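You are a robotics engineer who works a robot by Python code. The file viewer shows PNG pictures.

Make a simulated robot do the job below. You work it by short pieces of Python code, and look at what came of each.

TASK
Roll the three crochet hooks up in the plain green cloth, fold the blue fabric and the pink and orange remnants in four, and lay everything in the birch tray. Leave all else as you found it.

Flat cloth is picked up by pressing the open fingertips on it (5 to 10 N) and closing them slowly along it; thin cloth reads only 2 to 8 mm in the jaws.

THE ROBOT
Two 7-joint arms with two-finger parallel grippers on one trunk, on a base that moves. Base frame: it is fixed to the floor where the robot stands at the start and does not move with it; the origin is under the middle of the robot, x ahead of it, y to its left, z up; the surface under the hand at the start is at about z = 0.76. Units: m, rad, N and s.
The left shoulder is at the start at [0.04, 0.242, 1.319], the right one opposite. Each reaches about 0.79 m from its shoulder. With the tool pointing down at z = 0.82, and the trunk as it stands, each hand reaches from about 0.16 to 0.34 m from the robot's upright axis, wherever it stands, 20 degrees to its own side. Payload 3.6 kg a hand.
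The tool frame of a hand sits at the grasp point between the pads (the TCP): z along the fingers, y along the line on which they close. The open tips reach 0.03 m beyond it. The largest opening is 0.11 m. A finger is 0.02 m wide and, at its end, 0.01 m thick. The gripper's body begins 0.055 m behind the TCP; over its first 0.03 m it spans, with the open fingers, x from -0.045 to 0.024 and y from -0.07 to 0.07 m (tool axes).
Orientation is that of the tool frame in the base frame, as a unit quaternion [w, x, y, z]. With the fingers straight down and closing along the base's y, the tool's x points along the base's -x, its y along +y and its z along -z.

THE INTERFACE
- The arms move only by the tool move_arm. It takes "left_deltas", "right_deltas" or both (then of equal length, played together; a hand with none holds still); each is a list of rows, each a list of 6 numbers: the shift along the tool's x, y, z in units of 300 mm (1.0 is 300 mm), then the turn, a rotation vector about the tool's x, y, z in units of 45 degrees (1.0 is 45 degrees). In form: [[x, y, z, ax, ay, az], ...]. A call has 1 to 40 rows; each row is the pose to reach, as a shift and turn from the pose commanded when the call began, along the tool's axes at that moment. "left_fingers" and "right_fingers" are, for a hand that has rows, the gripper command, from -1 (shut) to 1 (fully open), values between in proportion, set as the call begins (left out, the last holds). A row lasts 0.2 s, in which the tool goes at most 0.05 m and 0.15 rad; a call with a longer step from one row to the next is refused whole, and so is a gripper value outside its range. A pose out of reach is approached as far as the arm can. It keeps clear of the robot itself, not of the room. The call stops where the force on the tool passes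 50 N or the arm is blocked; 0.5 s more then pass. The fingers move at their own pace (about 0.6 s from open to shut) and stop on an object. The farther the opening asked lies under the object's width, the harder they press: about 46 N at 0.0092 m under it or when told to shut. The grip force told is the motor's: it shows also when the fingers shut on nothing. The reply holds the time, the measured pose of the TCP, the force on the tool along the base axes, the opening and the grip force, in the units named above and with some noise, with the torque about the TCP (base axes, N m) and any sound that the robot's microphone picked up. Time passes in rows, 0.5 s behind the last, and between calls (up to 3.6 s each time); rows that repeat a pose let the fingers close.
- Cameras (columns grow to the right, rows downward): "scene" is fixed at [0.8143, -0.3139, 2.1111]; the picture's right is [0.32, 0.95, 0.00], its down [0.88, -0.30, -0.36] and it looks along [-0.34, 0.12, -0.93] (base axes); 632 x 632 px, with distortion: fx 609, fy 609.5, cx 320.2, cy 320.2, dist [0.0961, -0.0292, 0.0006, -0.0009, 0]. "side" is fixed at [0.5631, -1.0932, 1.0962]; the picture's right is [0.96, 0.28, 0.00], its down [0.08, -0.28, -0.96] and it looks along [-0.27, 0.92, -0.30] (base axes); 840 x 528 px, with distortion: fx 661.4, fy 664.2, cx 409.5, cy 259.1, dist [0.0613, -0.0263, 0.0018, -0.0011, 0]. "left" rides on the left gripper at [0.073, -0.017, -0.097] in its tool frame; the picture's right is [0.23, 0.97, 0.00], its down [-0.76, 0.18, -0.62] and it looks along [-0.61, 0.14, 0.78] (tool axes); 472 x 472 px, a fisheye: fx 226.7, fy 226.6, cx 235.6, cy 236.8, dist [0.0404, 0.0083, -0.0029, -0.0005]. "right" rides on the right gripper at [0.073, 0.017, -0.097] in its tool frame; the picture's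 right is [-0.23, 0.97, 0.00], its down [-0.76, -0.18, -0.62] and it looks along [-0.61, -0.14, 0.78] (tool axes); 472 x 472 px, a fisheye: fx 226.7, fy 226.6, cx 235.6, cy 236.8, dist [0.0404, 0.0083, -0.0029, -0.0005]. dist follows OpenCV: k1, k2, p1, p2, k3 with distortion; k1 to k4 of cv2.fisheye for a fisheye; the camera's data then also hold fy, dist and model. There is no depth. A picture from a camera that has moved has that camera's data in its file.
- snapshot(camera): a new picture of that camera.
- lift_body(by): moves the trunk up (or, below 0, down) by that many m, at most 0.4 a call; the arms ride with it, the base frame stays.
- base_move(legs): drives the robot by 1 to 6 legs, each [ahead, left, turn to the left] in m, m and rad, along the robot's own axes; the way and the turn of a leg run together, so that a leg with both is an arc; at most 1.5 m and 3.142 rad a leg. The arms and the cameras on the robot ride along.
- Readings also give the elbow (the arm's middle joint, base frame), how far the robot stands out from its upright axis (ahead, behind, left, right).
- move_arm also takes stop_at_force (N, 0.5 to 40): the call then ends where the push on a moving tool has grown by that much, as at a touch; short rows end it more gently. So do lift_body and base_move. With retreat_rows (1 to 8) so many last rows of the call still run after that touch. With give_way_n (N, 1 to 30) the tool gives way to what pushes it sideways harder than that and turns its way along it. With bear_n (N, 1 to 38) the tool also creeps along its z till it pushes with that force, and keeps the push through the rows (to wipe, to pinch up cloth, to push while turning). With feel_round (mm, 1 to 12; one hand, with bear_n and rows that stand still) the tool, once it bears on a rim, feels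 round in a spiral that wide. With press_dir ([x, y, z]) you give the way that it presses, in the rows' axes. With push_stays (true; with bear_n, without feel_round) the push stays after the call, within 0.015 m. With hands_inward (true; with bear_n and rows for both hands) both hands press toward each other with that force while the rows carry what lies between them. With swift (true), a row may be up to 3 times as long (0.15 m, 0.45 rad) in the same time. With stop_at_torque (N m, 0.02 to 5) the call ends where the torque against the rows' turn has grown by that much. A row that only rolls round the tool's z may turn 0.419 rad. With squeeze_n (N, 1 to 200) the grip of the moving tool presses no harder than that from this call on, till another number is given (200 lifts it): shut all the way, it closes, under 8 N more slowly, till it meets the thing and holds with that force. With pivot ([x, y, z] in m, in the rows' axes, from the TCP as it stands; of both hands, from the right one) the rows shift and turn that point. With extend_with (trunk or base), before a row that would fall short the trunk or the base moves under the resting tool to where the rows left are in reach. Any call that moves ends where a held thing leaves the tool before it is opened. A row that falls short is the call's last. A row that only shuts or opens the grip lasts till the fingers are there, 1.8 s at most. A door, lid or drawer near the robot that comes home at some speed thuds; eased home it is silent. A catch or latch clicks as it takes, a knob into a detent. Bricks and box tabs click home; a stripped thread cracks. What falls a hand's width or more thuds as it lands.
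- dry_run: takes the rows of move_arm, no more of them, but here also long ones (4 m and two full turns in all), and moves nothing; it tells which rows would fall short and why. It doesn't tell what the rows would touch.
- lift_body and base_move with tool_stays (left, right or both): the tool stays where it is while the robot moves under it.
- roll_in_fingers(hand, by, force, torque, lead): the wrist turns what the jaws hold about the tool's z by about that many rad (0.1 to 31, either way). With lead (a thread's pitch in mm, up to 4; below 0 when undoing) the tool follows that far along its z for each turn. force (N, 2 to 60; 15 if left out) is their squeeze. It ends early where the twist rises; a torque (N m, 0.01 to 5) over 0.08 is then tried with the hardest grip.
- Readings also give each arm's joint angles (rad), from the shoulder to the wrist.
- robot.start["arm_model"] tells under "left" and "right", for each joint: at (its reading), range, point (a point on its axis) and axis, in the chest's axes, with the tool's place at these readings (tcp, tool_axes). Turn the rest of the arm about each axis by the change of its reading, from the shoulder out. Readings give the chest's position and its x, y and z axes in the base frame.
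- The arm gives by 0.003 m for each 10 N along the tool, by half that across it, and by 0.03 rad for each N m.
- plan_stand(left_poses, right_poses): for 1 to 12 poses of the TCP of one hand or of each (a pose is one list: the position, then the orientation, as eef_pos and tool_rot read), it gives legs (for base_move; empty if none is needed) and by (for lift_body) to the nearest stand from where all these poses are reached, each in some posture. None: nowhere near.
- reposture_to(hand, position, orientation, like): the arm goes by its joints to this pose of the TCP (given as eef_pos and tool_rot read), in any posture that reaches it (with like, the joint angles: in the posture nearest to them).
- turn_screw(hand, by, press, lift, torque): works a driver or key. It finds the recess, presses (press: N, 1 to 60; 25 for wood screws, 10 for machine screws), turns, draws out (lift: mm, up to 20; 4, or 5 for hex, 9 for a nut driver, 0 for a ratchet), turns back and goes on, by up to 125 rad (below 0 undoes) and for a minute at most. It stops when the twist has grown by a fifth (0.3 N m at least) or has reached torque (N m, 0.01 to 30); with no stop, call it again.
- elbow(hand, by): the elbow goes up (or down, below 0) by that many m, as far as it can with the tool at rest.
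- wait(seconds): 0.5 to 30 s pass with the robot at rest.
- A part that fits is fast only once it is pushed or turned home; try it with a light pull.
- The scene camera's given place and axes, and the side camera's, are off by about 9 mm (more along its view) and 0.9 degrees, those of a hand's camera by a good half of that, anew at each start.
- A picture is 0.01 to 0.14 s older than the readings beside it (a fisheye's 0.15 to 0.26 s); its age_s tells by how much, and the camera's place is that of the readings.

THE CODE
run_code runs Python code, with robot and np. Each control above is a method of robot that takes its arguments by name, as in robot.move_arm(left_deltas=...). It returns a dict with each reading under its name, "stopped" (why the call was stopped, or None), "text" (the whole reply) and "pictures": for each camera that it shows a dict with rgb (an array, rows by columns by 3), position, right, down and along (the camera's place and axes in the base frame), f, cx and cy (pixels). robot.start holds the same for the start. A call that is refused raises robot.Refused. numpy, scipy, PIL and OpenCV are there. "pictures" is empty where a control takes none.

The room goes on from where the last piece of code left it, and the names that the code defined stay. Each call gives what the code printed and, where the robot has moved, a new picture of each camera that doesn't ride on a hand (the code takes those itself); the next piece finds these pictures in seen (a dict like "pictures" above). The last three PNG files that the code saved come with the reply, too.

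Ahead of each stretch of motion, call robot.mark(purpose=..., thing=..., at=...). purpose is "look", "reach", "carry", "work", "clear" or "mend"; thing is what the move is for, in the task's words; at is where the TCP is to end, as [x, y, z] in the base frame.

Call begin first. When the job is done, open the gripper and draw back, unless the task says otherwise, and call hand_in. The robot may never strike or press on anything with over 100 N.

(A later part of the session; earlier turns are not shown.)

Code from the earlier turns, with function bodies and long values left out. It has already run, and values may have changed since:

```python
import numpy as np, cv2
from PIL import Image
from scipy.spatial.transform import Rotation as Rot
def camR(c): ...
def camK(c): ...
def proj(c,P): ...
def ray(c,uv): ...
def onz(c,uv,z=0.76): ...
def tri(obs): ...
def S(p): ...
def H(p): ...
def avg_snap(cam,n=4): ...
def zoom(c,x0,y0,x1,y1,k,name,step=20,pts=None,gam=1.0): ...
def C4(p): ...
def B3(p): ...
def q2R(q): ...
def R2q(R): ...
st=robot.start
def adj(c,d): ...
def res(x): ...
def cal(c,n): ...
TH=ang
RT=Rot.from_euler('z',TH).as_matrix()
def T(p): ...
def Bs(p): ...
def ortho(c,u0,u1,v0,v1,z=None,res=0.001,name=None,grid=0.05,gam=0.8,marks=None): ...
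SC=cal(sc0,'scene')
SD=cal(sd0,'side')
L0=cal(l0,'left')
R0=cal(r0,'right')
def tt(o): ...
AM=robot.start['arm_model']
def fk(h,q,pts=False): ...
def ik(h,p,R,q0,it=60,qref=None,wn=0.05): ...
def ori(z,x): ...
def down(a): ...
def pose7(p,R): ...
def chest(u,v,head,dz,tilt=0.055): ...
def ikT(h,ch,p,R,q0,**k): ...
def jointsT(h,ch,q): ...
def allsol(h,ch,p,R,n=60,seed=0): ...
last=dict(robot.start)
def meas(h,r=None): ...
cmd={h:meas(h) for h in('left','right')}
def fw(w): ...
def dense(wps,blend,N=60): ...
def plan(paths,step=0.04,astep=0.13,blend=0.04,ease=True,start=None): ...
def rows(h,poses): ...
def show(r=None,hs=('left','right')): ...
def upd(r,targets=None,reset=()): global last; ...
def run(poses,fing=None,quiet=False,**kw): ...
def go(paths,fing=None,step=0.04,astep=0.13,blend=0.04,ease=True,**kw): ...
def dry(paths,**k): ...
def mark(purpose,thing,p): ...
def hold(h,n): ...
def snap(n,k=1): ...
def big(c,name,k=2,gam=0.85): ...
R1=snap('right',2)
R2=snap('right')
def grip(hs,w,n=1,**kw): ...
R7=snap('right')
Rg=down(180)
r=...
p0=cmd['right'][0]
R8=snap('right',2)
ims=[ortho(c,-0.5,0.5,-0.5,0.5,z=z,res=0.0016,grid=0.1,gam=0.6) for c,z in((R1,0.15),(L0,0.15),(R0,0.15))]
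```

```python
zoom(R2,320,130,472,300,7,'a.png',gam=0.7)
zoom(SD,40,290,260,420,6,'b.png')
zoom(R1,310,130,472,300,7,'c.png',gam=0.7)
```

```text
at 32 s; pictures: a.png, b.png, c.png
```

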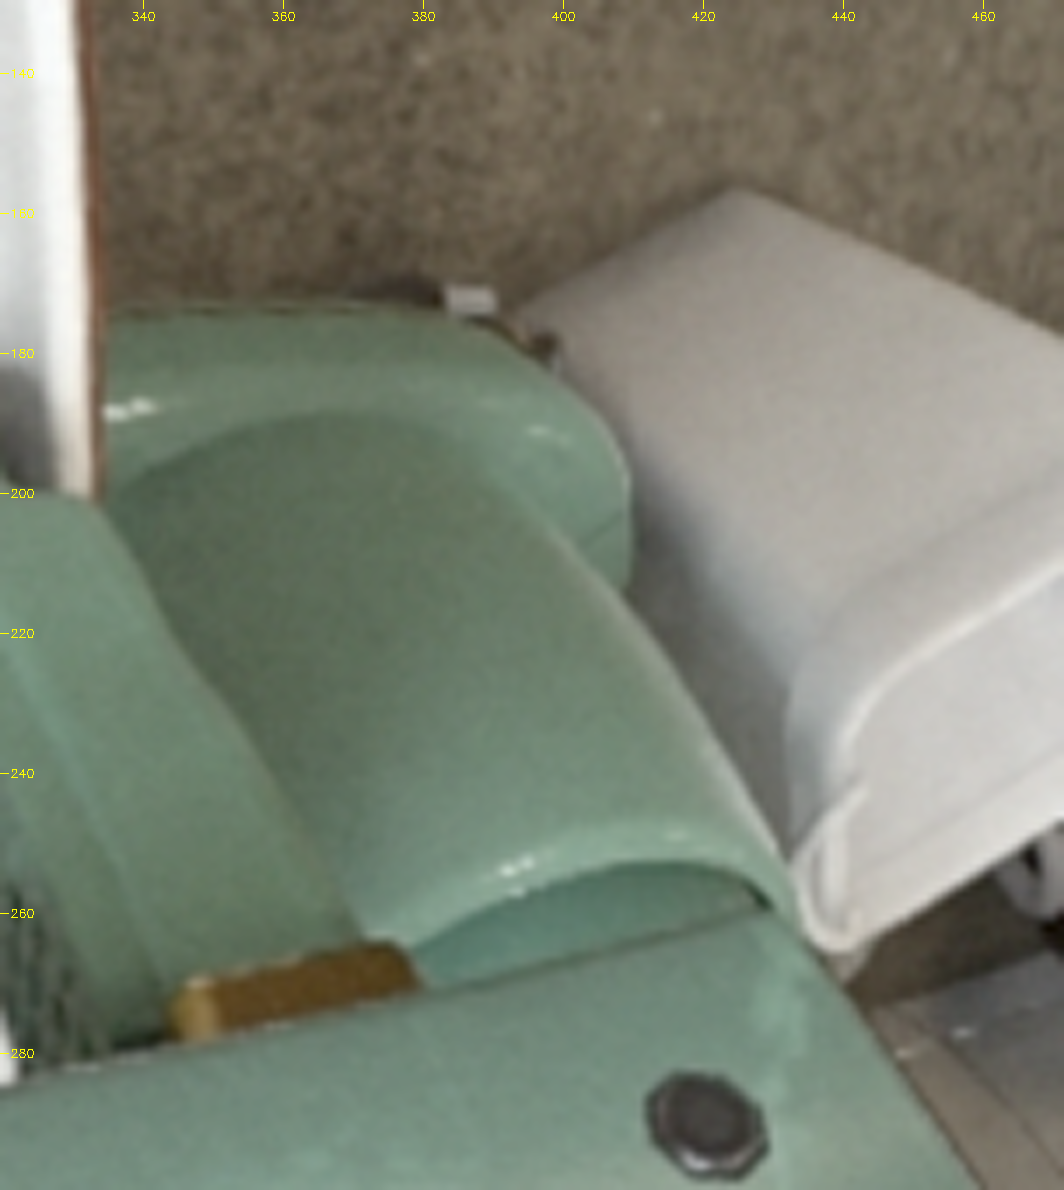

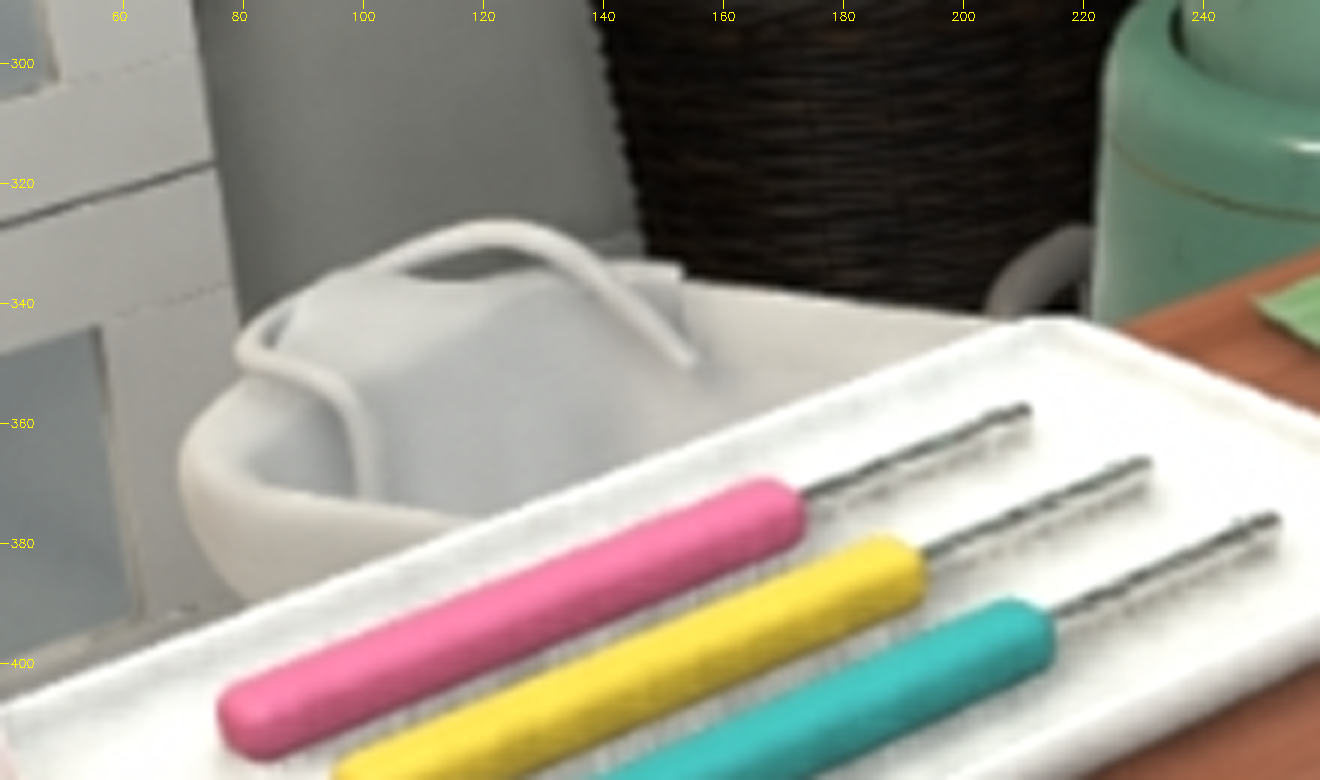

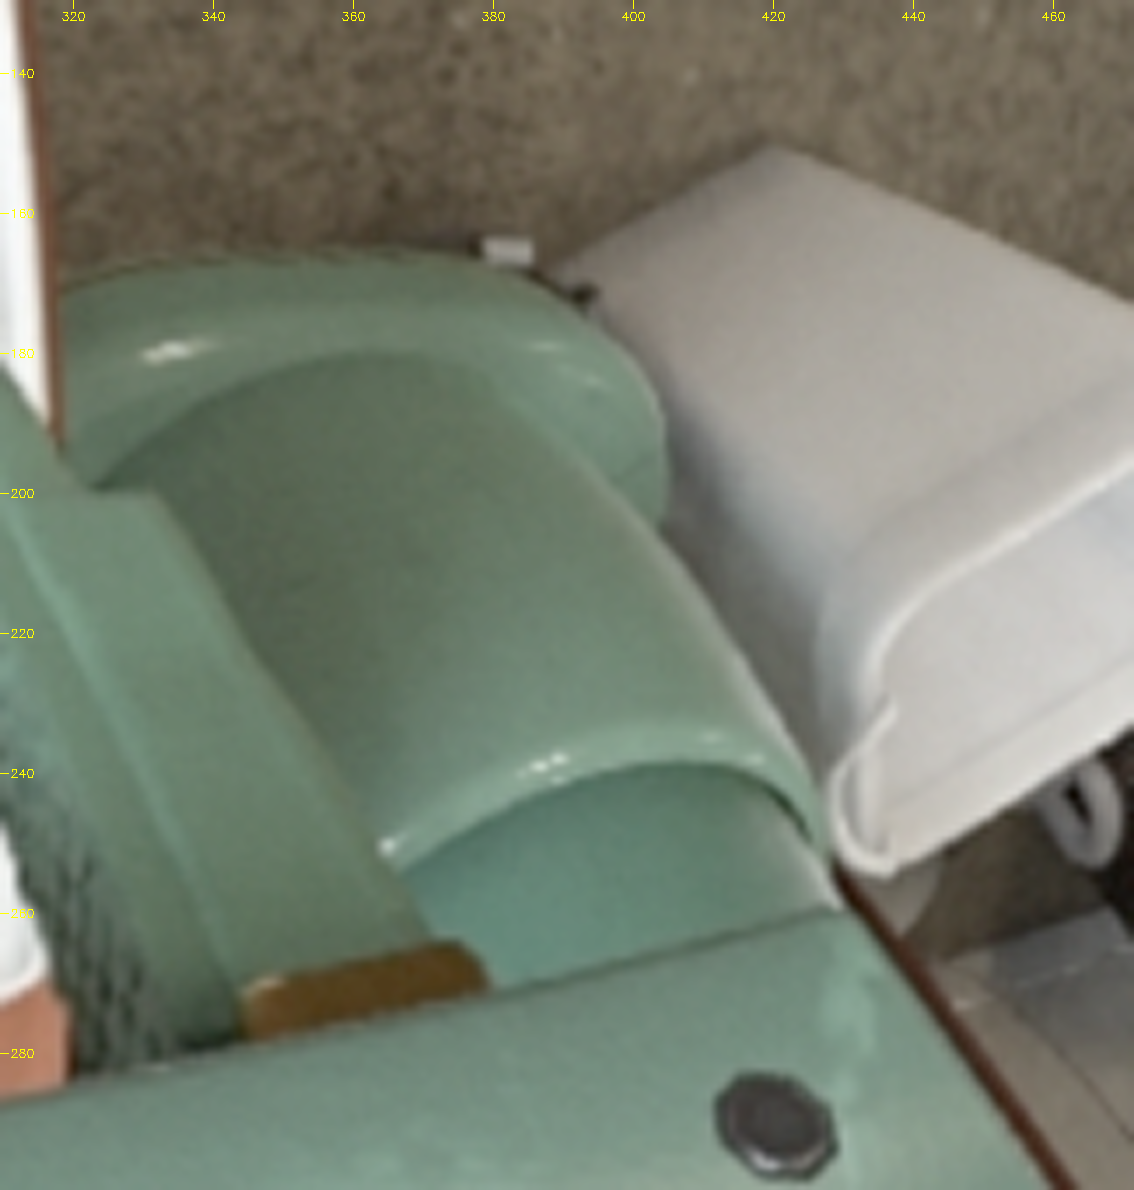

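```python
def rot(axis,deg): return Rot.from_rotvec(np.radians(deg)*np.array(axis,float)).as_matrix()
def sweep(h,ch,poses,q,tag=''):
    for p,R in poses:
        q,e=ikT(h,ch,p,R,q); print('  ',tag,np.round(p,3),q.round(2),round(e,4),'el',jointsT(h,ch,q)[3].round(2))
    return q
v=ray(R2,[(436,225),(437,255)]); 
for vv in v:
    t=(0.02-R2['position'][1])/vv[1]; print('rim',R2['position']+vv*t)
print('bottom',onz(R2,[(425,157),(394,174)],0.0))
ch=chest(0.06,0.06,np.radians(-55),-0.11)
qL=np.array(last['left_joint angles']); qR=np.array(last['right_joint angles'])
print('left')
q=sweep('left',ch,[([0.40,-0.29,0.9],down(60)),([0.48,-0.306,0.85],down(0)),([0.48,-0.306,0.788],down(0)),([0.48,-0.25,0.82],rot([1,0,0],-50)@down(0)),([0.41,-0.15,0.85],down(0)),([0.41,-0.15,0.79],down(0))],qL)
print('right, mirror posture')
q=sweep('right',ch,[([0.337,-0.306,0.85],down(180)),([0.337,-0.306,0.788],down(180)),([0.337,-0.25,0.82],rot([1,0,0],-45)@down(180))],np.array([1.2,0.2,-1.6,1.2,1.7,-1.5,2.0]))
Rh=ori([1,0,0],[0,0,-1])
q2=sweep('right',ch,[([0.325,-0.26,0.86],rot([0,1,0],-45)@down(180))]+[([0.32,-0.26+0.11*a/270,0.785],rot([1,0,0],-a)@Rh) for a in(0,45,90,135,180,225,270,290)],q)
print('all',)
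for p,R in [([0.337,-0.306,0.788],down(180)),([0.32,-0.26,0.775],Rh),([0.32,-0.15,0.79],rot([1,0,0],-270)@Rh)]:
    S_=allsol('right',ch,p,R,n=50); S_=S_[np.lexsort((S_[:,2],np.sign(S_[:,5])))]; print(p)
    for q in S_[::max(1,len(S_)//10)]: print('   ',q.round(2),jointsT('right',ch,q)[3].round(2))
```

```text
rim [-0.2491  0.02    0.4028]
rim [-0.181   0.02    0.5034]
bottom [[-0.5092  0.0647  0.    ]
 [-0.3153  0.0599  0.    ]]
left
    [ 0.4  -0.29  0.9 ] [ 1.34  0.35 -1.55  1.46  1.87 -1.77  0.53] 0.0 el [ 0.51 -0.03  1.13]
    [ 0.48  -0.306  0.85 ] [ 1.21  0.33 -1.4   1.12  1.73 -1.72 -0.87] 0.0 el [ 0.5  -0.02  1.09]
    [ 0.48  -0.306  0.788] [ 1.11  0.25 -1.39  0.94  1.6  -1.57 -1.02] 0.0 el [ 0.48 -0.03  1.06]
    [ 0.48 -0.25  0.82] [ 0.67  0.82 -1.19  1.75  0.62 -0.61 -0.85] 0.0 el [0.53 0.17 1.03]
    [ 0.41 -0.15  0.85] [ 1.05  0.73 -1.44  1.97  1.64 -1.81 -0.38] 0.0 el [0.56 0.1  1.08]
    [ 0.41 -0.15  0.79] [ 0.92  0.68 -1.45  1.84  1.47 -1.68 -0.5 ] 0.0 el [0.54 0.1  1.04]
right, mirror posture
    [ 0.337 -0.306  0.85 ] [ 1.24  0.08 -1.58  1.25  1.74 -1.71  0.76] 0.0 el [ 0.06 -0.35  1.09]
    [ 0.337 -0.306  0.788] [ 1.13  0.03 -1.59  1.09  1.6  -1.58  0.63] 0.0 el [ 0.06 -0.32  1.06]
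    [ 0.337 -0.25   0.82 ] [ 1.18 -0.25 -1.98  1.26  1.39 -2.16  1.53] 0.0 el [ 0.12 -0.27  1.07]
    [ 0.325 -0.26   0.86 ] [ 1.19  0.45 -1.79  1.88  0.65 -0.85  1.15] 0.0 el [-0.05 -0.39  1.08]
    [ 0.32  -0.26   0.785] [ 0.09  0.12 -0.59  1.31 -0.98  0.58  0.75] 0.0 el [-0.11 -0.15  0.9 ]
    [ 0.32  -0.242  0.785] [ 0.01  0.05 -0.51  1.34 -1.17  0.62  0.02] 0.0 el [-0.11 -0.12  0.9 ]
    [ 0.32  -0.223  0.785] [-0.05 -0.01 -0.45  1.36 -1.31  0.67 -0.74] 0.0 el [-0.11 -0.1   0.9 ]
    [ 0.32  -0.205  0.785] [-0.1  -0.06 -0.41  1.39 -1.4   0.69 -1.52] 0.0 el [-0.1  -0.07  0.9 ]
    [ 0.32  -0.187  0.785] [-0.15 -0.11 -0.39  1.41 -1.46  0.71 -2.32] 0.0 el [-0.1  -0.06  0.9 ]
    [ 0.32  -0.168  0.785] [-0.21 -0.18 -0.34  1.42 -1.57  0.77 -2.97] 0.0467 el [-0.09 -0.03  0.91]
    [ 0.32  -0.15   0.785] [-0.25 -0.19 -0.35  1.43 -1.57  0.76 -2.97] 0.2899 el [-0.1  -0.02  0.91]
    [ 0.32  -0.142  0.785] [-0.27 -0.2  -0.36  1.44 -1.57  0.75 -2.97] 0.3987 el [-0.1  -0.01  0.91]
all
[0.337, -0.306, 0.788]
    [ 1.5  -0.11 -2.28  1.09  2.09 -1.06  0.49] [ 0.11 -0.33  1.15]
    [ 1.23  0.02 -1.76  1.09  1.71 -1.45  0.62] [ 0.07 -0.33  1.08]
    [ 1.07  0.02 -1.47  1.09  1.53 -1.66  0.63] [ 0.06 -0.32  1.05]
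    [ 0.7  -0.16 -0.76  1.09  1.02 -2.05  0.48] [ 0.06 -0.24  0.98]
    [ 0.62 -0.26 -0.56  1.09  0.82 -2.09  0.37] [ 0.07 -0.21  0.97]
    [ 0.56 -0.37 -0.35  1.09  0.58 -2.09  0.23] [ 0.08 -0.17  0.97]
    [ 0.99  0.01 -1.34  1.09 -2.77  1.75  2.68] [ 0.05 -0.31  1.03]
    [ 0.96  0.   -1.29  1.09 -2.83  1.78  2.65] [ 0.05 -0.3   1.02]
    [ 0.96  0.   -1.29  1.09 -2.83  1.78  2.65] [ 0.05 -0.3   1.02]
    [ 0.96  0.   -1.29  1.09 -2.83  1.78  2.65] [ 0.05 -0.3   1.02]
[0.32, -0.26, 0.775]
    [ 0.77  0.35 -1.86  1.25 -1.57 -0.9   2.97] [-0.07 -0.31  0.97]
    [ 0.38  0.33 -1.18  1.25 -2.57 -0.53 -2.97] [-0.12 -0.24  0.92]
    [ 0.31  0.3  -1.05  1.25 -2.83 -0.5  -2.81] [-0.12 -0.23  0.92]
    [ 0.31  0.3  -1.05  1.25 -2.83 -0.5  -2.81] [-0.12 -0.23  0.92]
    [ 0.03 -0.01 -0.39  1.25  2.23 -0.75 -1.95] [-0.09 -0.12  0.9 ]
    [ 0.01 -0.08 -0.27  1.25  2.1  -0.85 -1.87] [-0.08 -0.1   0.9 ]
    [-0.02 -0.26 -0.02  1.25  1.89 -1.07 -1.76] [-0.04 -0.07  0.91]
    [-0.01 -0.37  0.15  1.25  1.78 -1.22 -1.72] [-0.02 -0.06  0.92]
    [ 0.44  0.36 -1.29  1.25  0.49  0.57 -0.24] [-0.11 -0.26  0.93]
    [ 0.35  0.33 -1.14  1.25  0.23  0.52 -0.05] [-0.12 -0.24  0.92]
    [ 0.14  0.17 -0.71  1.25 -0.7   0.55  0.57] [-0.11 -0.17  0.9 ]
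    [ 0.14  0.17 -0.7   1.25 -0.72  0.55  0.58] [-0.11 -0.17  0.9 ]
    [ 0.05  0.03 -0.46  1.25 -1.19  0.7   0.77] [-0.1  -0.13  0.9 ]
    [ 0.02 -0.05 -0.33  1.25 -1.4   0.8   0.82] [-0.09 -0.11  0.9 ]
    [-0.   -0.12 -0.22  1.25 -1.56  0.89  0.83] [-0.07 -0.1   0.9 ]
    [-0.01 -0.37  0.15  1.25 -2.03  1.22  0.75] [-0.02 -0.06  0.92]
    [-0.01 -0.37  0.15  1.25 -2.03  1.22  0.75] [-0.02 -0.06  0.92]
[0.32, -0.15, 0.79]
    [ 0.81  0.22 -2.12  1.45 -1.08 -1.15 -2.07] [-0.03 -0.3   0.97]
    [ 0.66  0.28 -1.89  1.45 -1.31 -0.95 -2.15] [-0.07 -0.28  0.95]
    [ 0.07  0.22 -1.01  1.45 -2.83 -0.34 -1.57] [-0.14 -0.15  0.9 ]
    [ 0.07  0.22 -1.01  1.45 -2.83 -0.34 -1.57] [-0.14 -0.15  0.9 ]
    [-0.3  -0.37 -0.15  1.45  1.79 -0.99 -0.29] [-0.06  0.02  0.93]
    [-0.3  -0.37 -0.15  1.45  1.79 -0.99 -0.29] [-0.06  0.02  0.93]
    [ 0.71  0.27 -1.96  1.45  1.36  1.01  0.47] [-0.06 -0.29  0.96]
    [ 0.05  0.2  -0.98  1.45  0.02  0.33  1.5 ] [-0.14 -0.15  0.9 ]
    [-0.03  0.14 -0.84  1.45 -0.46  0.35  1.87] [-0.14 -0.12  0.9 ]
    [-0.16 -0.01 -0.6   1.45 -1.14  0.51  2.27] [-0.12 -0.07  0.9 ]
    [-0.3  -0.37 -0.15  1.45 -1.88  0.99  2.32] [-0.06  0.02  0.93]
at 32 s; pictures: none, as the robot has not moved
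```

```python
def base_state():
    x,y,hd=last['robot x, y, heading']; p=T([x,y,0]); return p[0],p[1],hd-TH
def legs_to(wps):
    u,v,hd=base_state(); out=[]
    for (u1,v1,h1) in wps:
        h1=np.radians(h1); dh=h1-hd; d=np.array([u1-u,v1-v])
        # arc: constant body velocity
        a=hd+dh/2; k=1 if abs(dh)<1e-6 else (dh/2)/np.sin(dh/2)
        out.append([float(k*(d[0]*np.cos(a)+d[1]*np.sin(a))),float(k*(-d[0]*np.sin(a)+d[1]*np.cos(a))),float(dh)])
        u,v,hd=u1,v1,h1
    return out
def drive(wps,**kw):
    lg=legs_to(wps); print('legs',np.round(lg,3)); r=robot.base_move(legs=lg,**kw); upd(r,reset=('left','right')); show(r)
    u,v,hd=base_state(); print('base',round(u,3),round(v,3),round(np.degrees(hd),1)); return r
print(base_state())
mark('reach','green cloth',[0.337,-0.306,0.79])
r=drive([(0.066,0.036,22.3),(0.062,0.06,-55)])
```

```text
(np.float64(-0.00045408719927997944), np.float64(-0.0007306194737687085), np.float64(0.38846123425464896))
legs [[ 0.075  0.009  0.001]
 [-0.011  0.024 -1.349]]
t 37.3 stopped: None
  left p [ 0.2457 -0.2691  1.0163] z [ 0.001 -0.003 -1.   ] x [-0.534  0.846 -0.003] w 0.1099 g 0.0 F [-0.4  0.2 -0.2] q [ 1.47  0.13 -1.75  1.68  1.89 -1.66  2.06] el [ 0.47 -0.09  1.26]
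  right p [-0.1052 -0.3603  0.8729] z [-0.002  0.001 -1.   ] x [-0.184  0.983  0.001] w 0.0352 g 0.1 F [ 0.1 -0.4 -0.2] q [ 1.36 -0.41  2.26  2.06  1.9   1.23  1.28] el [ 0.12 -0.28  1.22]
base 0.063 0.062 -56.8
at 37 s; pictures: scene, side
```

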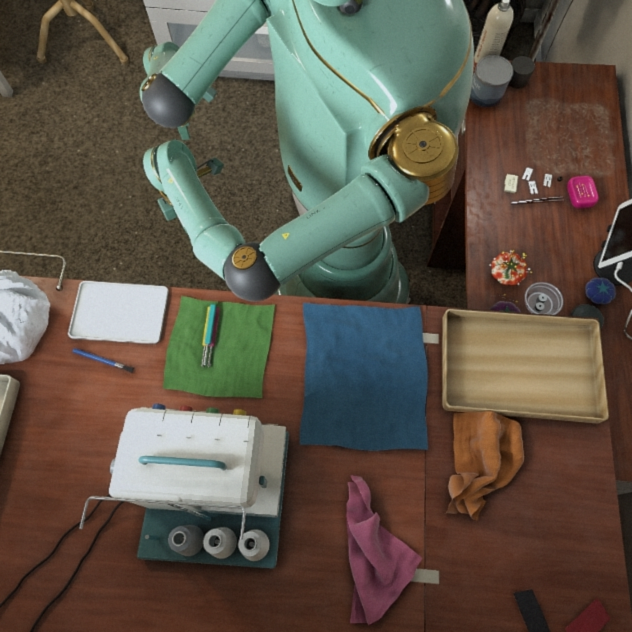

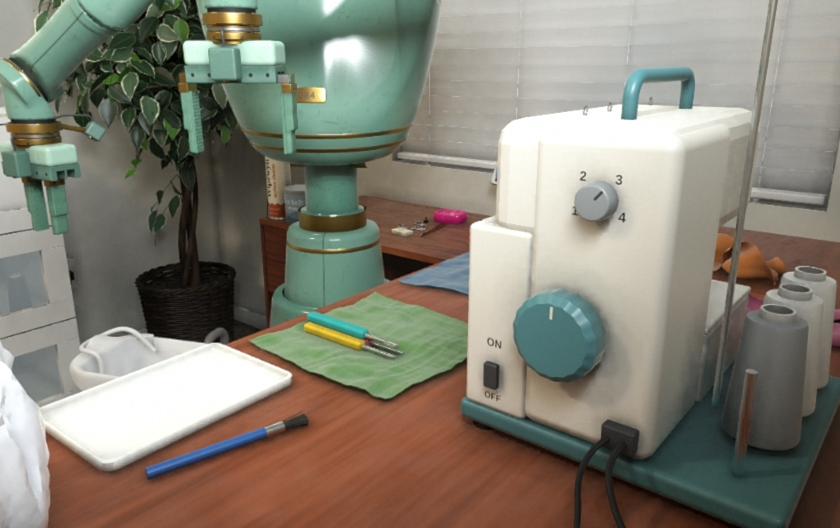

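```python
mark('reach','green cloth',[0.478,-0.310,0.79])
go({'left':[([0.478,-0.310,0.965],down(0))]},{'left':0.030},step=0.045,astep=0.14)
mark('reach','green cloth',[0.337,-0.305,0.79])
def reposture(h,p,R,like):
    P=pose7(p,R)
    r=robot.reposture_to(hand=h,position=P[:3],orientation=P[3:],like=[float(x) for x in like]); upd(r,{h:(np.array(p,float),R)}); show(r,(h,)); return r
try:
    reposture('right',[0.325,-0.305,0.965],down(180),[1.3,0.1,-1.7,1.25,1.74,-1.6,0.76])
except robot.Refused as e: print('refused',e)
```

```text
t 41.3 stopped: None
  left p [ 0.4786 -0.3089  0.9654] z [-0.004  0.001 -1.   ] x [ 1.     0.008 -0.004] w 0.0301 g 0.0 F [-0.3  0.2 -0.3] q [ 1.23  0.37 -1.42  1.17  1.76 -1.72 -0.82] el [ 0.51 -0.03  1.21]
   left joints allow a turn about the tool's z of: [2.094, -3.84]
refused it found no way there; nothing moved
at 41 s; pictures: scene, side
```

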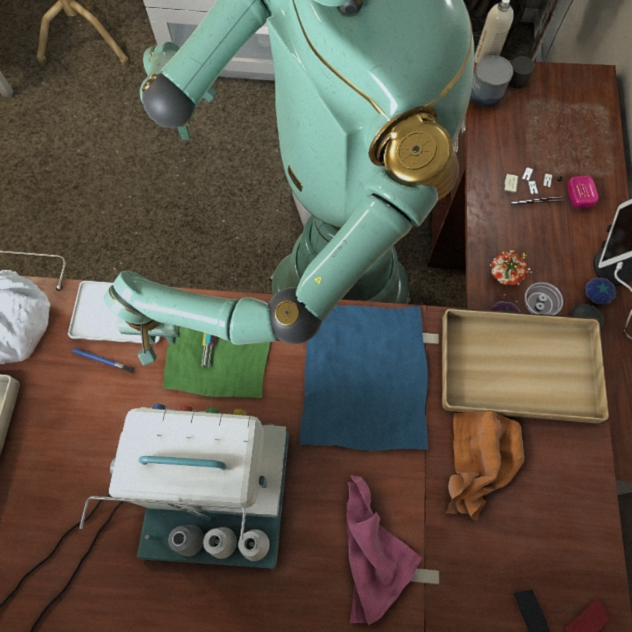

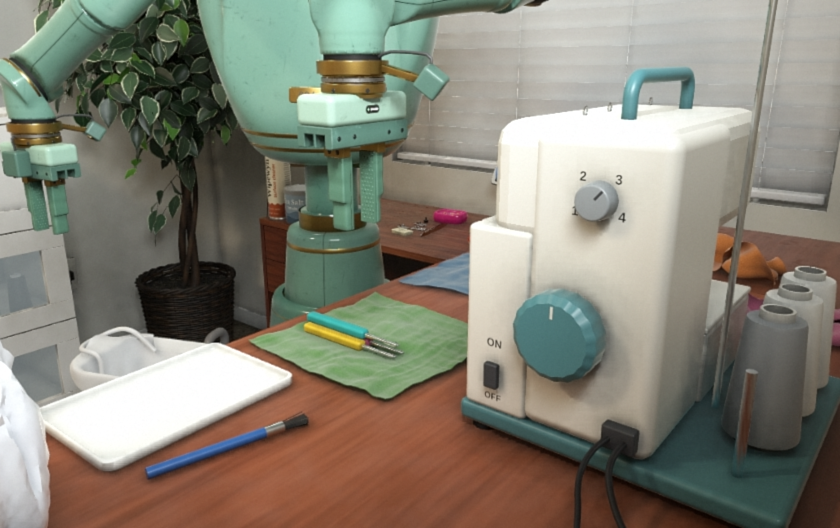

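```python
def chest_now(): return T(last['chest position']), RT.T@np.array(last['chest axes']).T
def fkT(h,ch,q):
    p,R=fk(h,q); return ch[0]+ch[1]@p, ch[1]@R
ch=chest_now()
q0=np.array(last['right_joint angles'])
q1,e=ikT('right',ch,[0.325,-0.305,0.965],down(180),[1.2,0.1,-1.5,1.25,1.74,-1.6,0.76]); print(q1,e)
def seg(h,qa,qb,n=13):
    Q=np.linspace(qa,qb,n); F=[fkT(h,ch,q) for q in Q]; P=np.array([f[0] for f in F])
    d=P[-1]-P[0]; t=np.clip((P-P[0])@d/max(d@d,1e-9),0,1); dev=np.linalg.norm(P-P[0]-t[:,None]*d,axis=1).max()
    return P,dev,min(P[0,2],P[-1,2])-P[:,2].min(),Q
print('direct',seg('right',q0,q1)[1:3])
from scipy.optimize import minimize
axis_uv=np.array(base_state()[:2])
def costm(qm,pr=False):
    c=0
    for qa,qb in((q0,qm),(qm,q1)):
        P,dev,sink,Q=seg('right',qa,qb,9)
        c+=np.linalg.norm(np.diff(P,axis=0),axis=1).sum()+0.08*np.linalg.norm(qb-qa)+20*max(0,dev-0.13)+30*max(0,sink-0.02)
        c+=20*np.sum(np.maximum(0,0.92-P[:,2])*(P[:,0]>0.15))+20*np.sum(np.maximum(0,0.15-np.linalg.norm(P-[0.478,-0.31,1.0],axis=1)))
        c+=10*np.sum(np.maximum(0,P[:,0]-0.33))
        for q in Q[::2]:
            J=jointsT('right',ch,q); c+=20*max(0,0.27-np.linalg.norm(J[3,:2]-axis_uv))+20*max(0,0.3-np.linalg.norm(J[5,:2]-axis_uv))
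        if pr: print(P.round(2),dev,sink)
    return c
lo,hi=np.array(AM['right']['range']).T
o=minimize(costm,[0.5,0.15,0.2,1.2,1.8,-0.1,1.0],method='Powell',bounds=list(zip(lo+0.1,hi-0.1)),options={'maxfev':1500,'xtol':1e-2,'ftol':1e-3})
qm=o.x; print(qm,o.fun); costm(qm,True); print(fkT('right',ch,qm))
```

```text
[ 1.2513  0.0926 -1.5751  1.3063  1.7489 -1.7291  0.7769] 3.8479233401337824e-08
direct (np.float64(0.7863869994532724), np.float64(0.0))
[ 1.5461  0.8496 -0.4254  0.3069 -1.9114 -1.0834  0.9418] 5.945842563534539
[[-0.1  -0.36  0.87]
 [-0.23 -0.48  0.97]
 [-0.33 -0.59  1.15]
 [-0.34 -0.68  1.38]
 [-0.26 -0.75  1.53]
 [-0.19 -0.8   1.55]
 [-0.21 -0.83  1.52]
 [-0.28 -0.81  1.51]
 [-0.31 -0.76  1.52]] 0.13301066927180497 0.0
[[-0.31 -0.76  1.52]
 [-0.24 -0.78  1.51]
 [-0.16 -0.8   1.47]
 [-0.06 -0.81  1.41]
 [ 0.06 -0.8   1.32]
 [ 0.18 -0.74  1.22]
 [ 0.28 -0.63  1.11]
 [ 0.33 -0.48  1.02]
 [ 0.32 -0.3   0.97]] 0.27005588230774946 0.0
(array([-0.3124, -0.7645,  1.5234]), array([[-0.6616, -0.6391, -0.3921],
       [ 0.749 , -0.5399, -0.384 ],
       [ 0.0337, -0.5478,  0.8359]]))
at 41 s; pictures: none, as the robot has not moved
```

```python
dry({'right':[([0.325,-0.305,0.965],down(180))]})
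dry({'right':[([0.1,-0.45,0.965],down(150)),([0.325,-0.305,0.965],down(180))]})
rg=np.random.default_rng(1); best=[]
for i in range(2500):
    q=np.array([rg.uniform(-0.2,1.0),rg.uniform(-0.3,0.8),rg.uniform(-1.2,1.5),rg.uniform(0.3,1.8),rg.uniform(0,2.8),rg.uniform(-1.5,1.8),rg.uniform(0,2)])
    best.append((costm(q),q))
best.sort(key=lambda t:t[0])
for c,q in best[:3]:
    o=minimize(costm,q,method='Nelder-Mead',options={'maxfev':900}); print(round(c,2),round(o.fun,2),o.x.round(2))
    print([np.round(seg('right',a,b)[1:3],3) for a,b in((q0,o.x),(o.x,q1))], fkT('right',ch,o.x)[0], fkT('right',ch,o.x)[1][:,2])
```

```text
13 rows: right hand would fall short: row 3, 4, 5, 6, 7, 8, 9, 10, 11, 12, 13 (row 3: joint 2, 3 at its end (1 is at the shoulder); short by 0.026 m and 0.07 rad; another posture of the arm reaches the last pose; with extend_with the robot looks for a place from which the rows are in reach)
15 rows: right hand would fall short: row 5, 6, 7, 8, 9, 10, 11, 12, 13, 14, 15 (row 5: joint 2, 3 at its end (1 is at the shoulder); short by 0.019 m and 0.07 rad; another posture of the arm reaches the last pose; with extend_with the robot looks for a place from which the rows are in reach)
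4.59 2.26 [ 0.24  0.9   0.16  0.56  3.64 -1.14  0.03]
[array([0.131, 0.   ]), array([0.133, 0.002])] [-0.3299 -0.7023  1.0873] [ 0.2939 -0.8752  0.3842]
4.74 2.01 [-0.11  0.54  0.94  0.55  3.1  -1.67  0.86]
[array([0.131, 0.011]), array([0.133, 0.02 ])] [-0.3688 -0.5041  0.9318] [ 0.3902 -0.8798  0.2715]
4.75 2.15 [ 0.07  0.69  0.59  0.6   3.42 -1.45 -0.7 ]
[array([0.113, 0.   ]), array([0.134, 0.   ])] [-0.3368 -0.6171  1.0313] [ 0.3235 -0.8201  0.472 ]
at 41 s; pictures: scene, side
```

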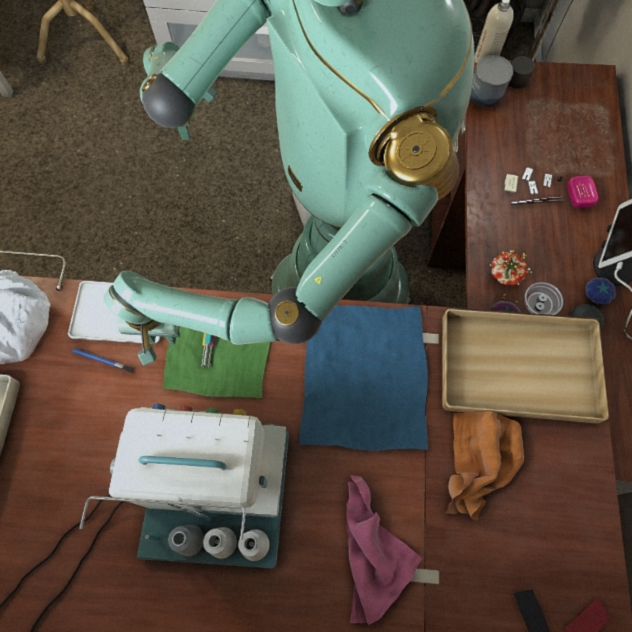

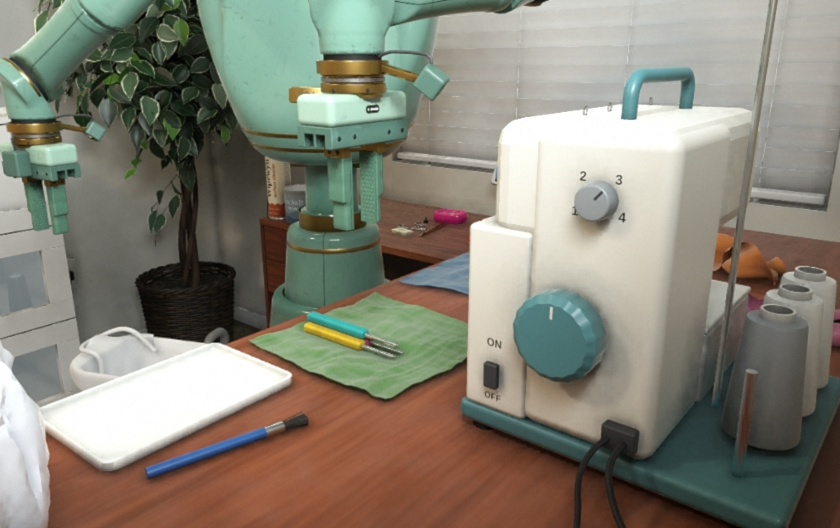

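```python
def costm2(qm):
    c=50*np.sum(np.maximum(0,qm-(hi-0.15))+np.maximum(0,lo+0.15-qm))
    for qa,qb in((q0,qm),(qm,q1)):
        P,dev,sink,Q=seg('right',qa,qb,9)
        c+=np.linalg.norm(np.diff(P,axis=0),axis=1).sum()+0.08*np.linalg.norm(qb-qa)+20*max(0,dev-0.165)+30*max(0,sink-0.025)
        c+=20*np.sum(np.maximum(0,0.90-P[:,2])*(P[:,0]>0.15))+10*np.sum(np.maximum(0,P[:,0]-0.33))
        for q in Q[2::2]:
            J=jointsT('right',ch,q); c+=20*max(0,0.27-np.linalg.norm(J[3,:2]-axis_uv))+20*max(0,0.3-np.linalg.norm(J[5,:2]-axis_uv))
    return c
outs=[]
for q in [b[1] for b in best[:3]]+[np.array([-0.11,0.54,0.94,0.55,2.6,-1.5,0.86]),np.array([0.1,0.3,0.5,0.8,2.2,-0.5,1.0])]:
    o=minimize(costm2,q,method='Nelder-Mead',options={'maxfev':1500,'adaptive':True}); outs.append((o.fun,o.x)); print(round(o.fun,2),o.x.round(2))
    print([np.round(seg('right',a,b)[1:3],3) for a,b in((q0,o.x),(o.x,q1))], fkT('right',ch,o.x)[0], fkT('right',ch,o.x)[1][:,2])
qm=min(outs,key=lambda t:t[0])[1]
for a,b in((q0,qm),(qm,q1)): print(seg('right',a,b,9)[0].round(2))
```

```text
2.2 [ 0.52  0.8   0.39  0.41  2.71 -1.15 -0.02]
[array([0.164, 0.   ]), array([0.15, 0.  ])] [-0.2512 -0.7368  1.0533] [ 0.5165 -0.8482  0.1169]
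2.01 [-0.07  0.54  1.17  0.47  2.71 -1.95  1.5 ]
[array([0.164, 0.016]), array([0.131, 0.016])] [-0.338  -0.4704  0.898 ] [ 0.6178 -0.7787  0.1089]
2.32 [ 0.75  0.88  0.12  0.39  2.71 -0.92  0.14]
[array([0.166, 0.   ]), array([0.165, 0.   ])] [-0.2452 -0.7943  1.1313] [ 0.4385 -0.8913  0.1147]
1.98 [-0.04  0.52  1.42  0.18  2.7  -2.13  1.05]
[array([0.163, 0.021]), array([0.144, 0.009])] [-0.3349 -0.4208  0.861 ] [ 0.4794 -0.8557  0.1945]
2.06 [ 0.    0.65  0.78  0.53  2.71 -1.38  0.24]
[array([0.165, 0.007]), array([0.134, 0.016])] [-0.3361 -0.5737  0.9083] [ 0.5008 -0.8643 -0.0451]
[[-0.1  -0.36  0.87]
 [-0.2  -0.41  0.84]
 [-0.3  -0.46  0.84]
 [-0.36 -0.51  0.86]
 [-0.39 -0.55  0.89]
 [-0.39 -0.57  0.91]
 [-0.37 -0.55  0.9 ]
 [-0.35 -0.51  0.88]
 [-0.33 -0.42  0.86]]
[[-0.33 -0.42  0.86]
 [-0.21 -0.47  0.85]
 [-0.07 -0.5   0.86]
 [ 0.05 -0.5   0.89]
 [ 0.16 -0.47  0.93]
 [ 0.25 -0.43  0.96]
 [ 0.31 -0.37  0.98]
 [ 0.33 -0.33  0.98]
 [ 0.32 -0.3   0.97]]
at 41 s; pictures: none, as the robot has not moved
```

```python
qm=outs[1][1]; pm,Rm=fkT('right',ch,qm)
try:
    reposture('right',pm,Rm,qm)
    reposture('right',[0.325,-0.305,0.965],down(180),q1)
except robot.Refused as e: print('refused',e)
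```

```text
t 46.1 stopped: None
  right p [-0.3385 -0.4706  0.8975] z [ 0.618 -0.778  0.114] x [0.005 0.149 0.989] w 0.0352 g 0.1 F [ 0.  -1.9  0.6] q [-0.06  0.54  1.2   0.46  2.68 -1.98  1.51] el [-0.28 -0.19  1.06]
t 50.4 stopped: None
  right p [ 0.3248 -0.3048  0.9651] z [ 0.002 -0.002 -1.   ] x [-1.    -0.004 -0.002] w 0.0352 g 0.0 F [ 0.1 -0.1 -0.1] q [ 1.24  0.1  -1.56  1.31  1.74 -1.74  0.78] el [ 0.04 -0.35  1.2 ]
at 50 s; pictures: scene, side
```

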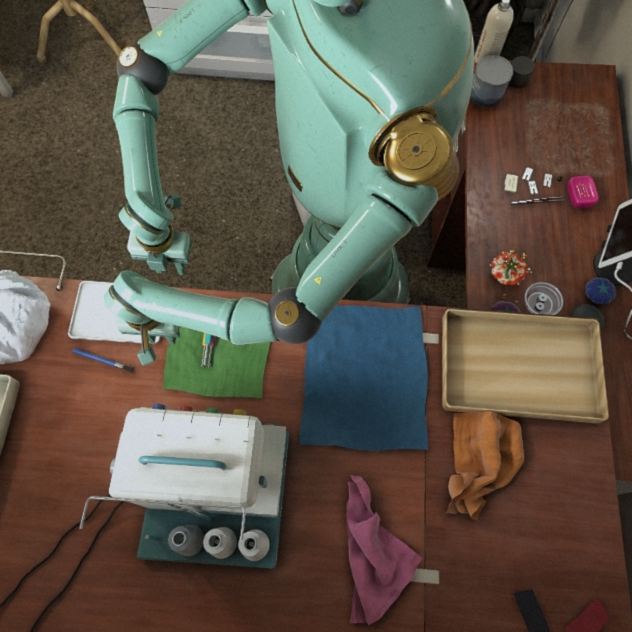

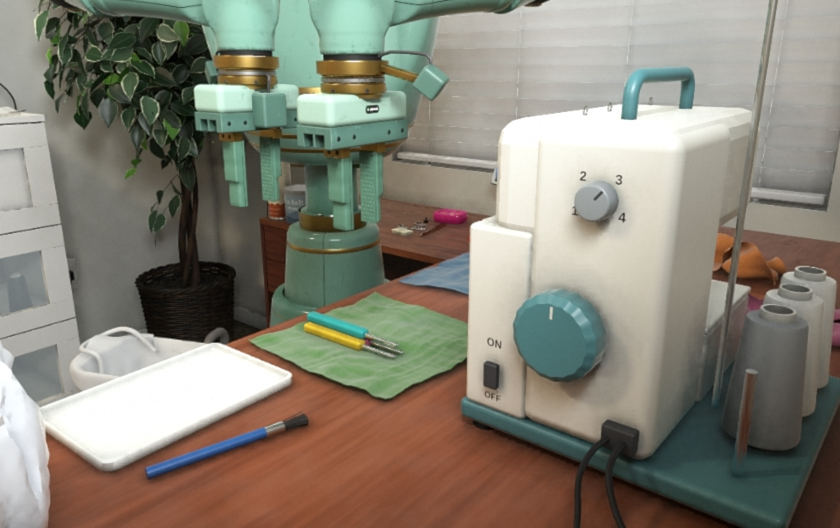

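```python
def lift(by,**kw):
    r=robot.lift_body(by=by,**kw); upd(r,reset=('left','right')); show(r); print(T(r['chest position']),np.round(r['chest axes'],3).tolist(),r['trunk travel left (down, up)']); return r
lift(-0.12)
Lc=snap('left',2); Rc_=snap('right',2)
a=ortho(Lc,0.28,0.58,-0.38,-0.08,z=0.762,res=0.0004,grid=0.02); b=ortho(Rc_,0.28,0.58,-0.38,-0.08,z=0.762,res=0.0004,grid=0.02)
Image.fromarray(np.hstack([a,b])).save('a.png')
Image.fromarray(np.hstack([Lc['rgb'],Rc_['rgb']])).resize((1888,944),Image.LANCZOS).save('b.png')
```

```text
t 52.5 stopped: None
  left p [ 0.4782 -0.3088  0.8461] z [-0.004 -0.001 -1.   ] x [ 1.    -0.002 -0.004] w 0.0301 g 0.1 F [ 0.   0.2 -0.3] q [ 1.2   0.43 -1.28  1.35  1.7  -1.85 -0.7 ] el [ 0.53 -0.03  1.06]
  right p [ 0.3246 -0.3049  0.8458] z [ 0.  0. -1.] x [-1.    -0.002  0.   ] w 0.0352 g 0.0 F [-0.2 -0.2  0.1] q [ 1.33  0.13 -1.6   1.45  1.74 -1.75  0.89] el [ 0.05 -0.38  1.08]
[0.0902 0.0209 1.1995] [[0.182, -0.974, -0.136], [0.983, 0.184, 0.0], [0.025, -0.134, 0.991]] [-0.312, 0.451]
at 52 s; pictures: scene, side, a.png, b.png
```

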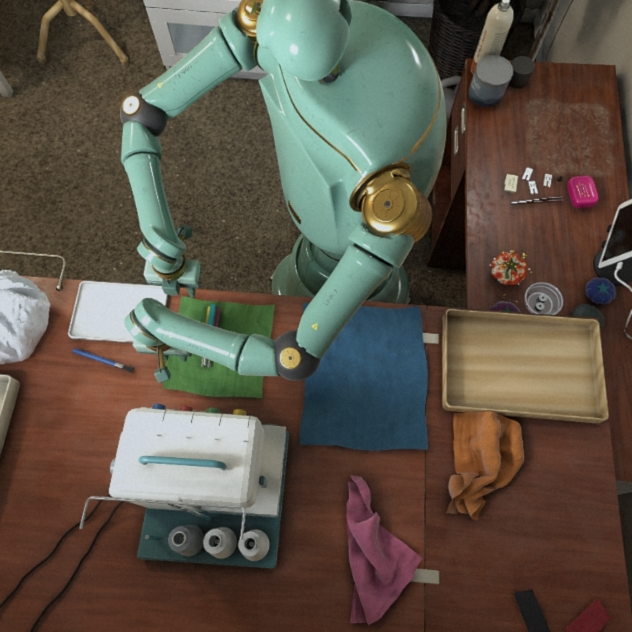

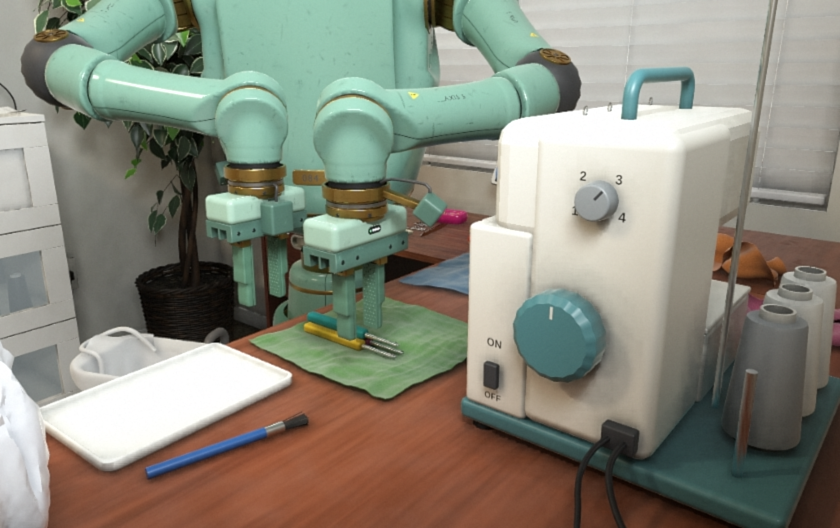

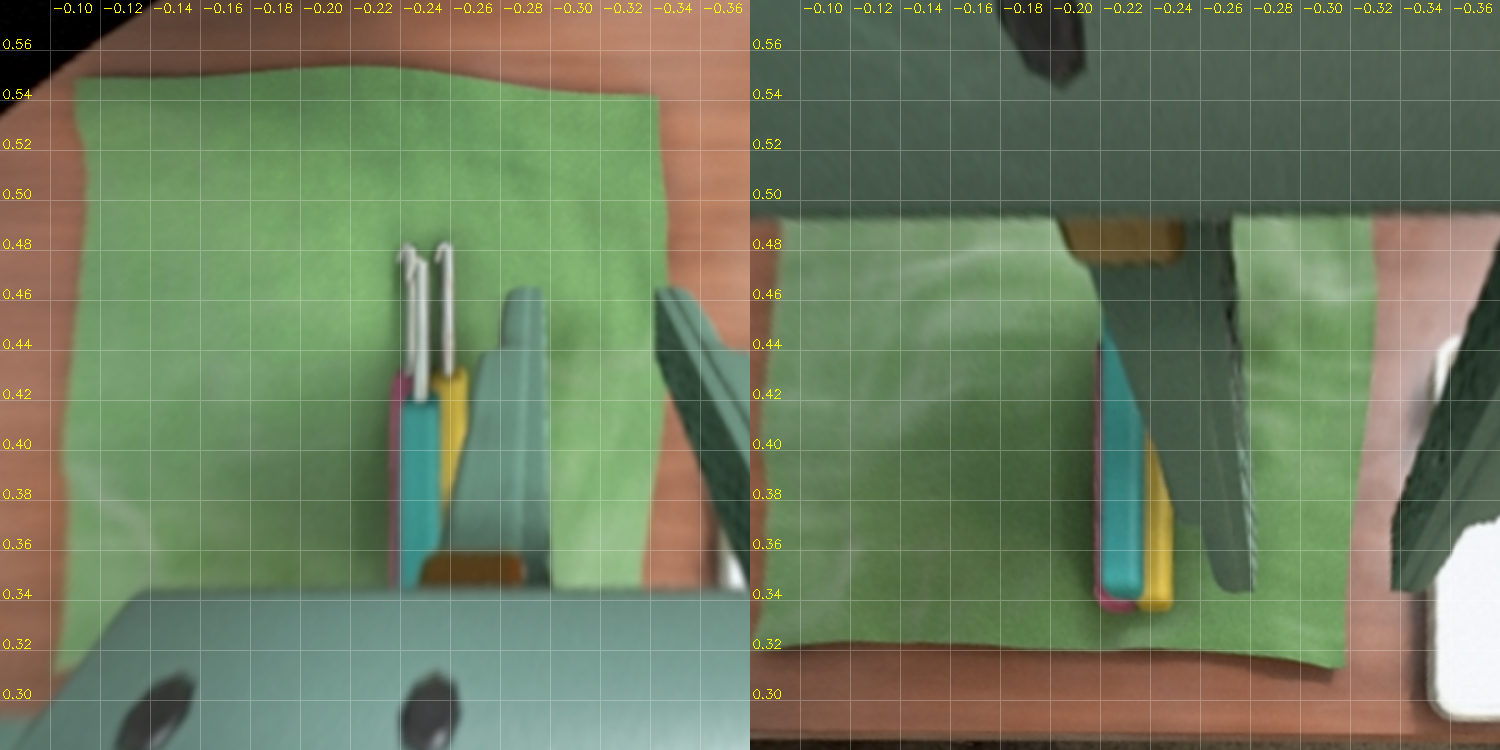

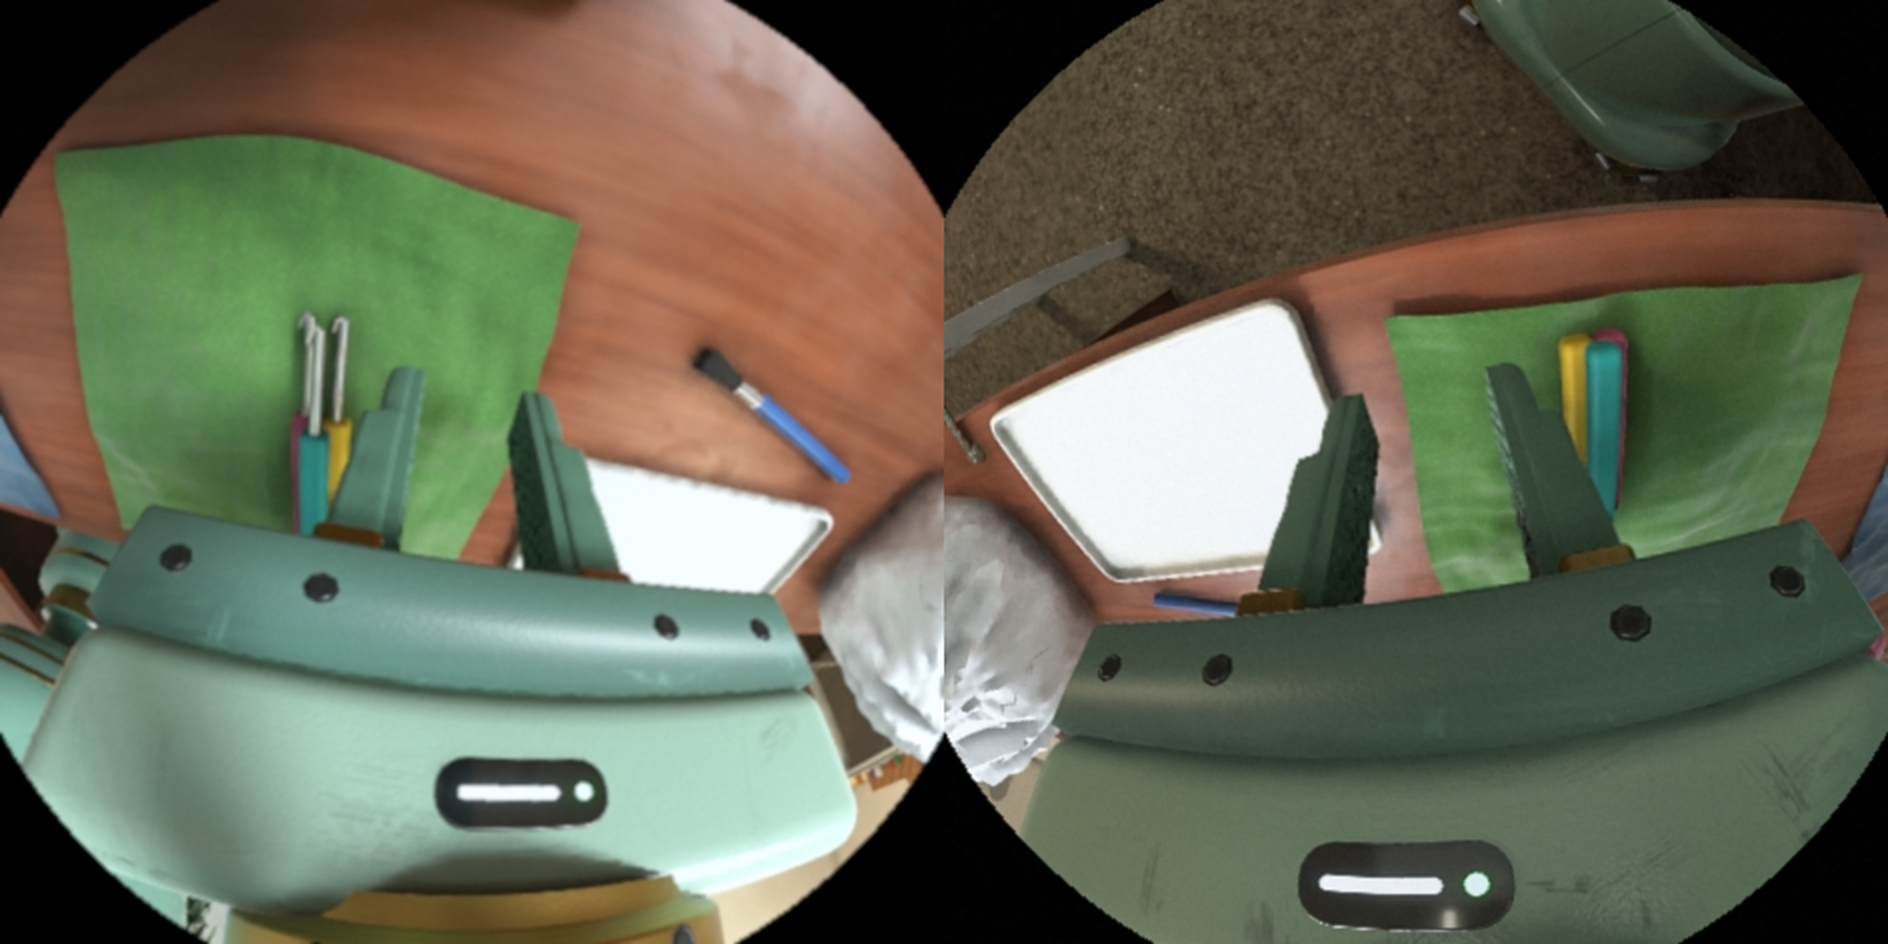

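```python
def tipc(p,R,w):
    return np.array([p+R@np.array([x,s*(w/2+o),0.03]) for s in(-1,1) for x,o in((0.01,0.01),(0.01,0),(-0.01,0))])
def crop(c,x0,y0,x1,y1,k,pts):
    zoom(c,x0,y0,x1,y1,k,'t.png',step=10,pts=pts,gam=0.6); return np.array(Image.open('t.png'))
rows_=[]
for h,c0,c1 in(('right',R0,Rc_),('left',L0,Lc)):
    a=proj(c0,tipc(np.array(st[h+'_eef_pos']),q2R(st[h+'_tool_rot']),0.1099)); b=proj(c1,tipc(np.array(last[h+'_eef_pos']),q2R(last[h+'_tool_rot']),last[h+'_width']))
    print(h,a.round(1).tolist(),b.round(1).tolist())
    rows_+= [crop(c0,115,160,365,245,6,a),crop(c1,115,160,365,245,6,b)]
Image.fromarray(np.vstack(rows_[:2])).save('a.png'); Image.fromarray(np.vstack(rows_[2:])).save('b.png')
```

```text
right [[140.4, 209.4], [153.1, 206.1], [165.1, 229.9], [341.7, 167.7], [326.2, 170.1], [326.9, 198.8]] [[191.3, 196.3], [206.7, 192.7], [215.9, 219.2], [280.9, 177.5], [264.2, 180.6], [269.4, 208.9]]
left [[132.3, 174.3], [147.0, 176.5], [146.5, 203.4], [323.6, 211.8], [311.2, 208.8], [300.3, 231.5]] [[191.2, 185.5], [206.9, 188.3], [202.2, 214.5], [268.2, 200.8], [253.4, 197.6], [245.6, 222.6]]
at 52 s; pictures: t.png, a.png, b.png
```

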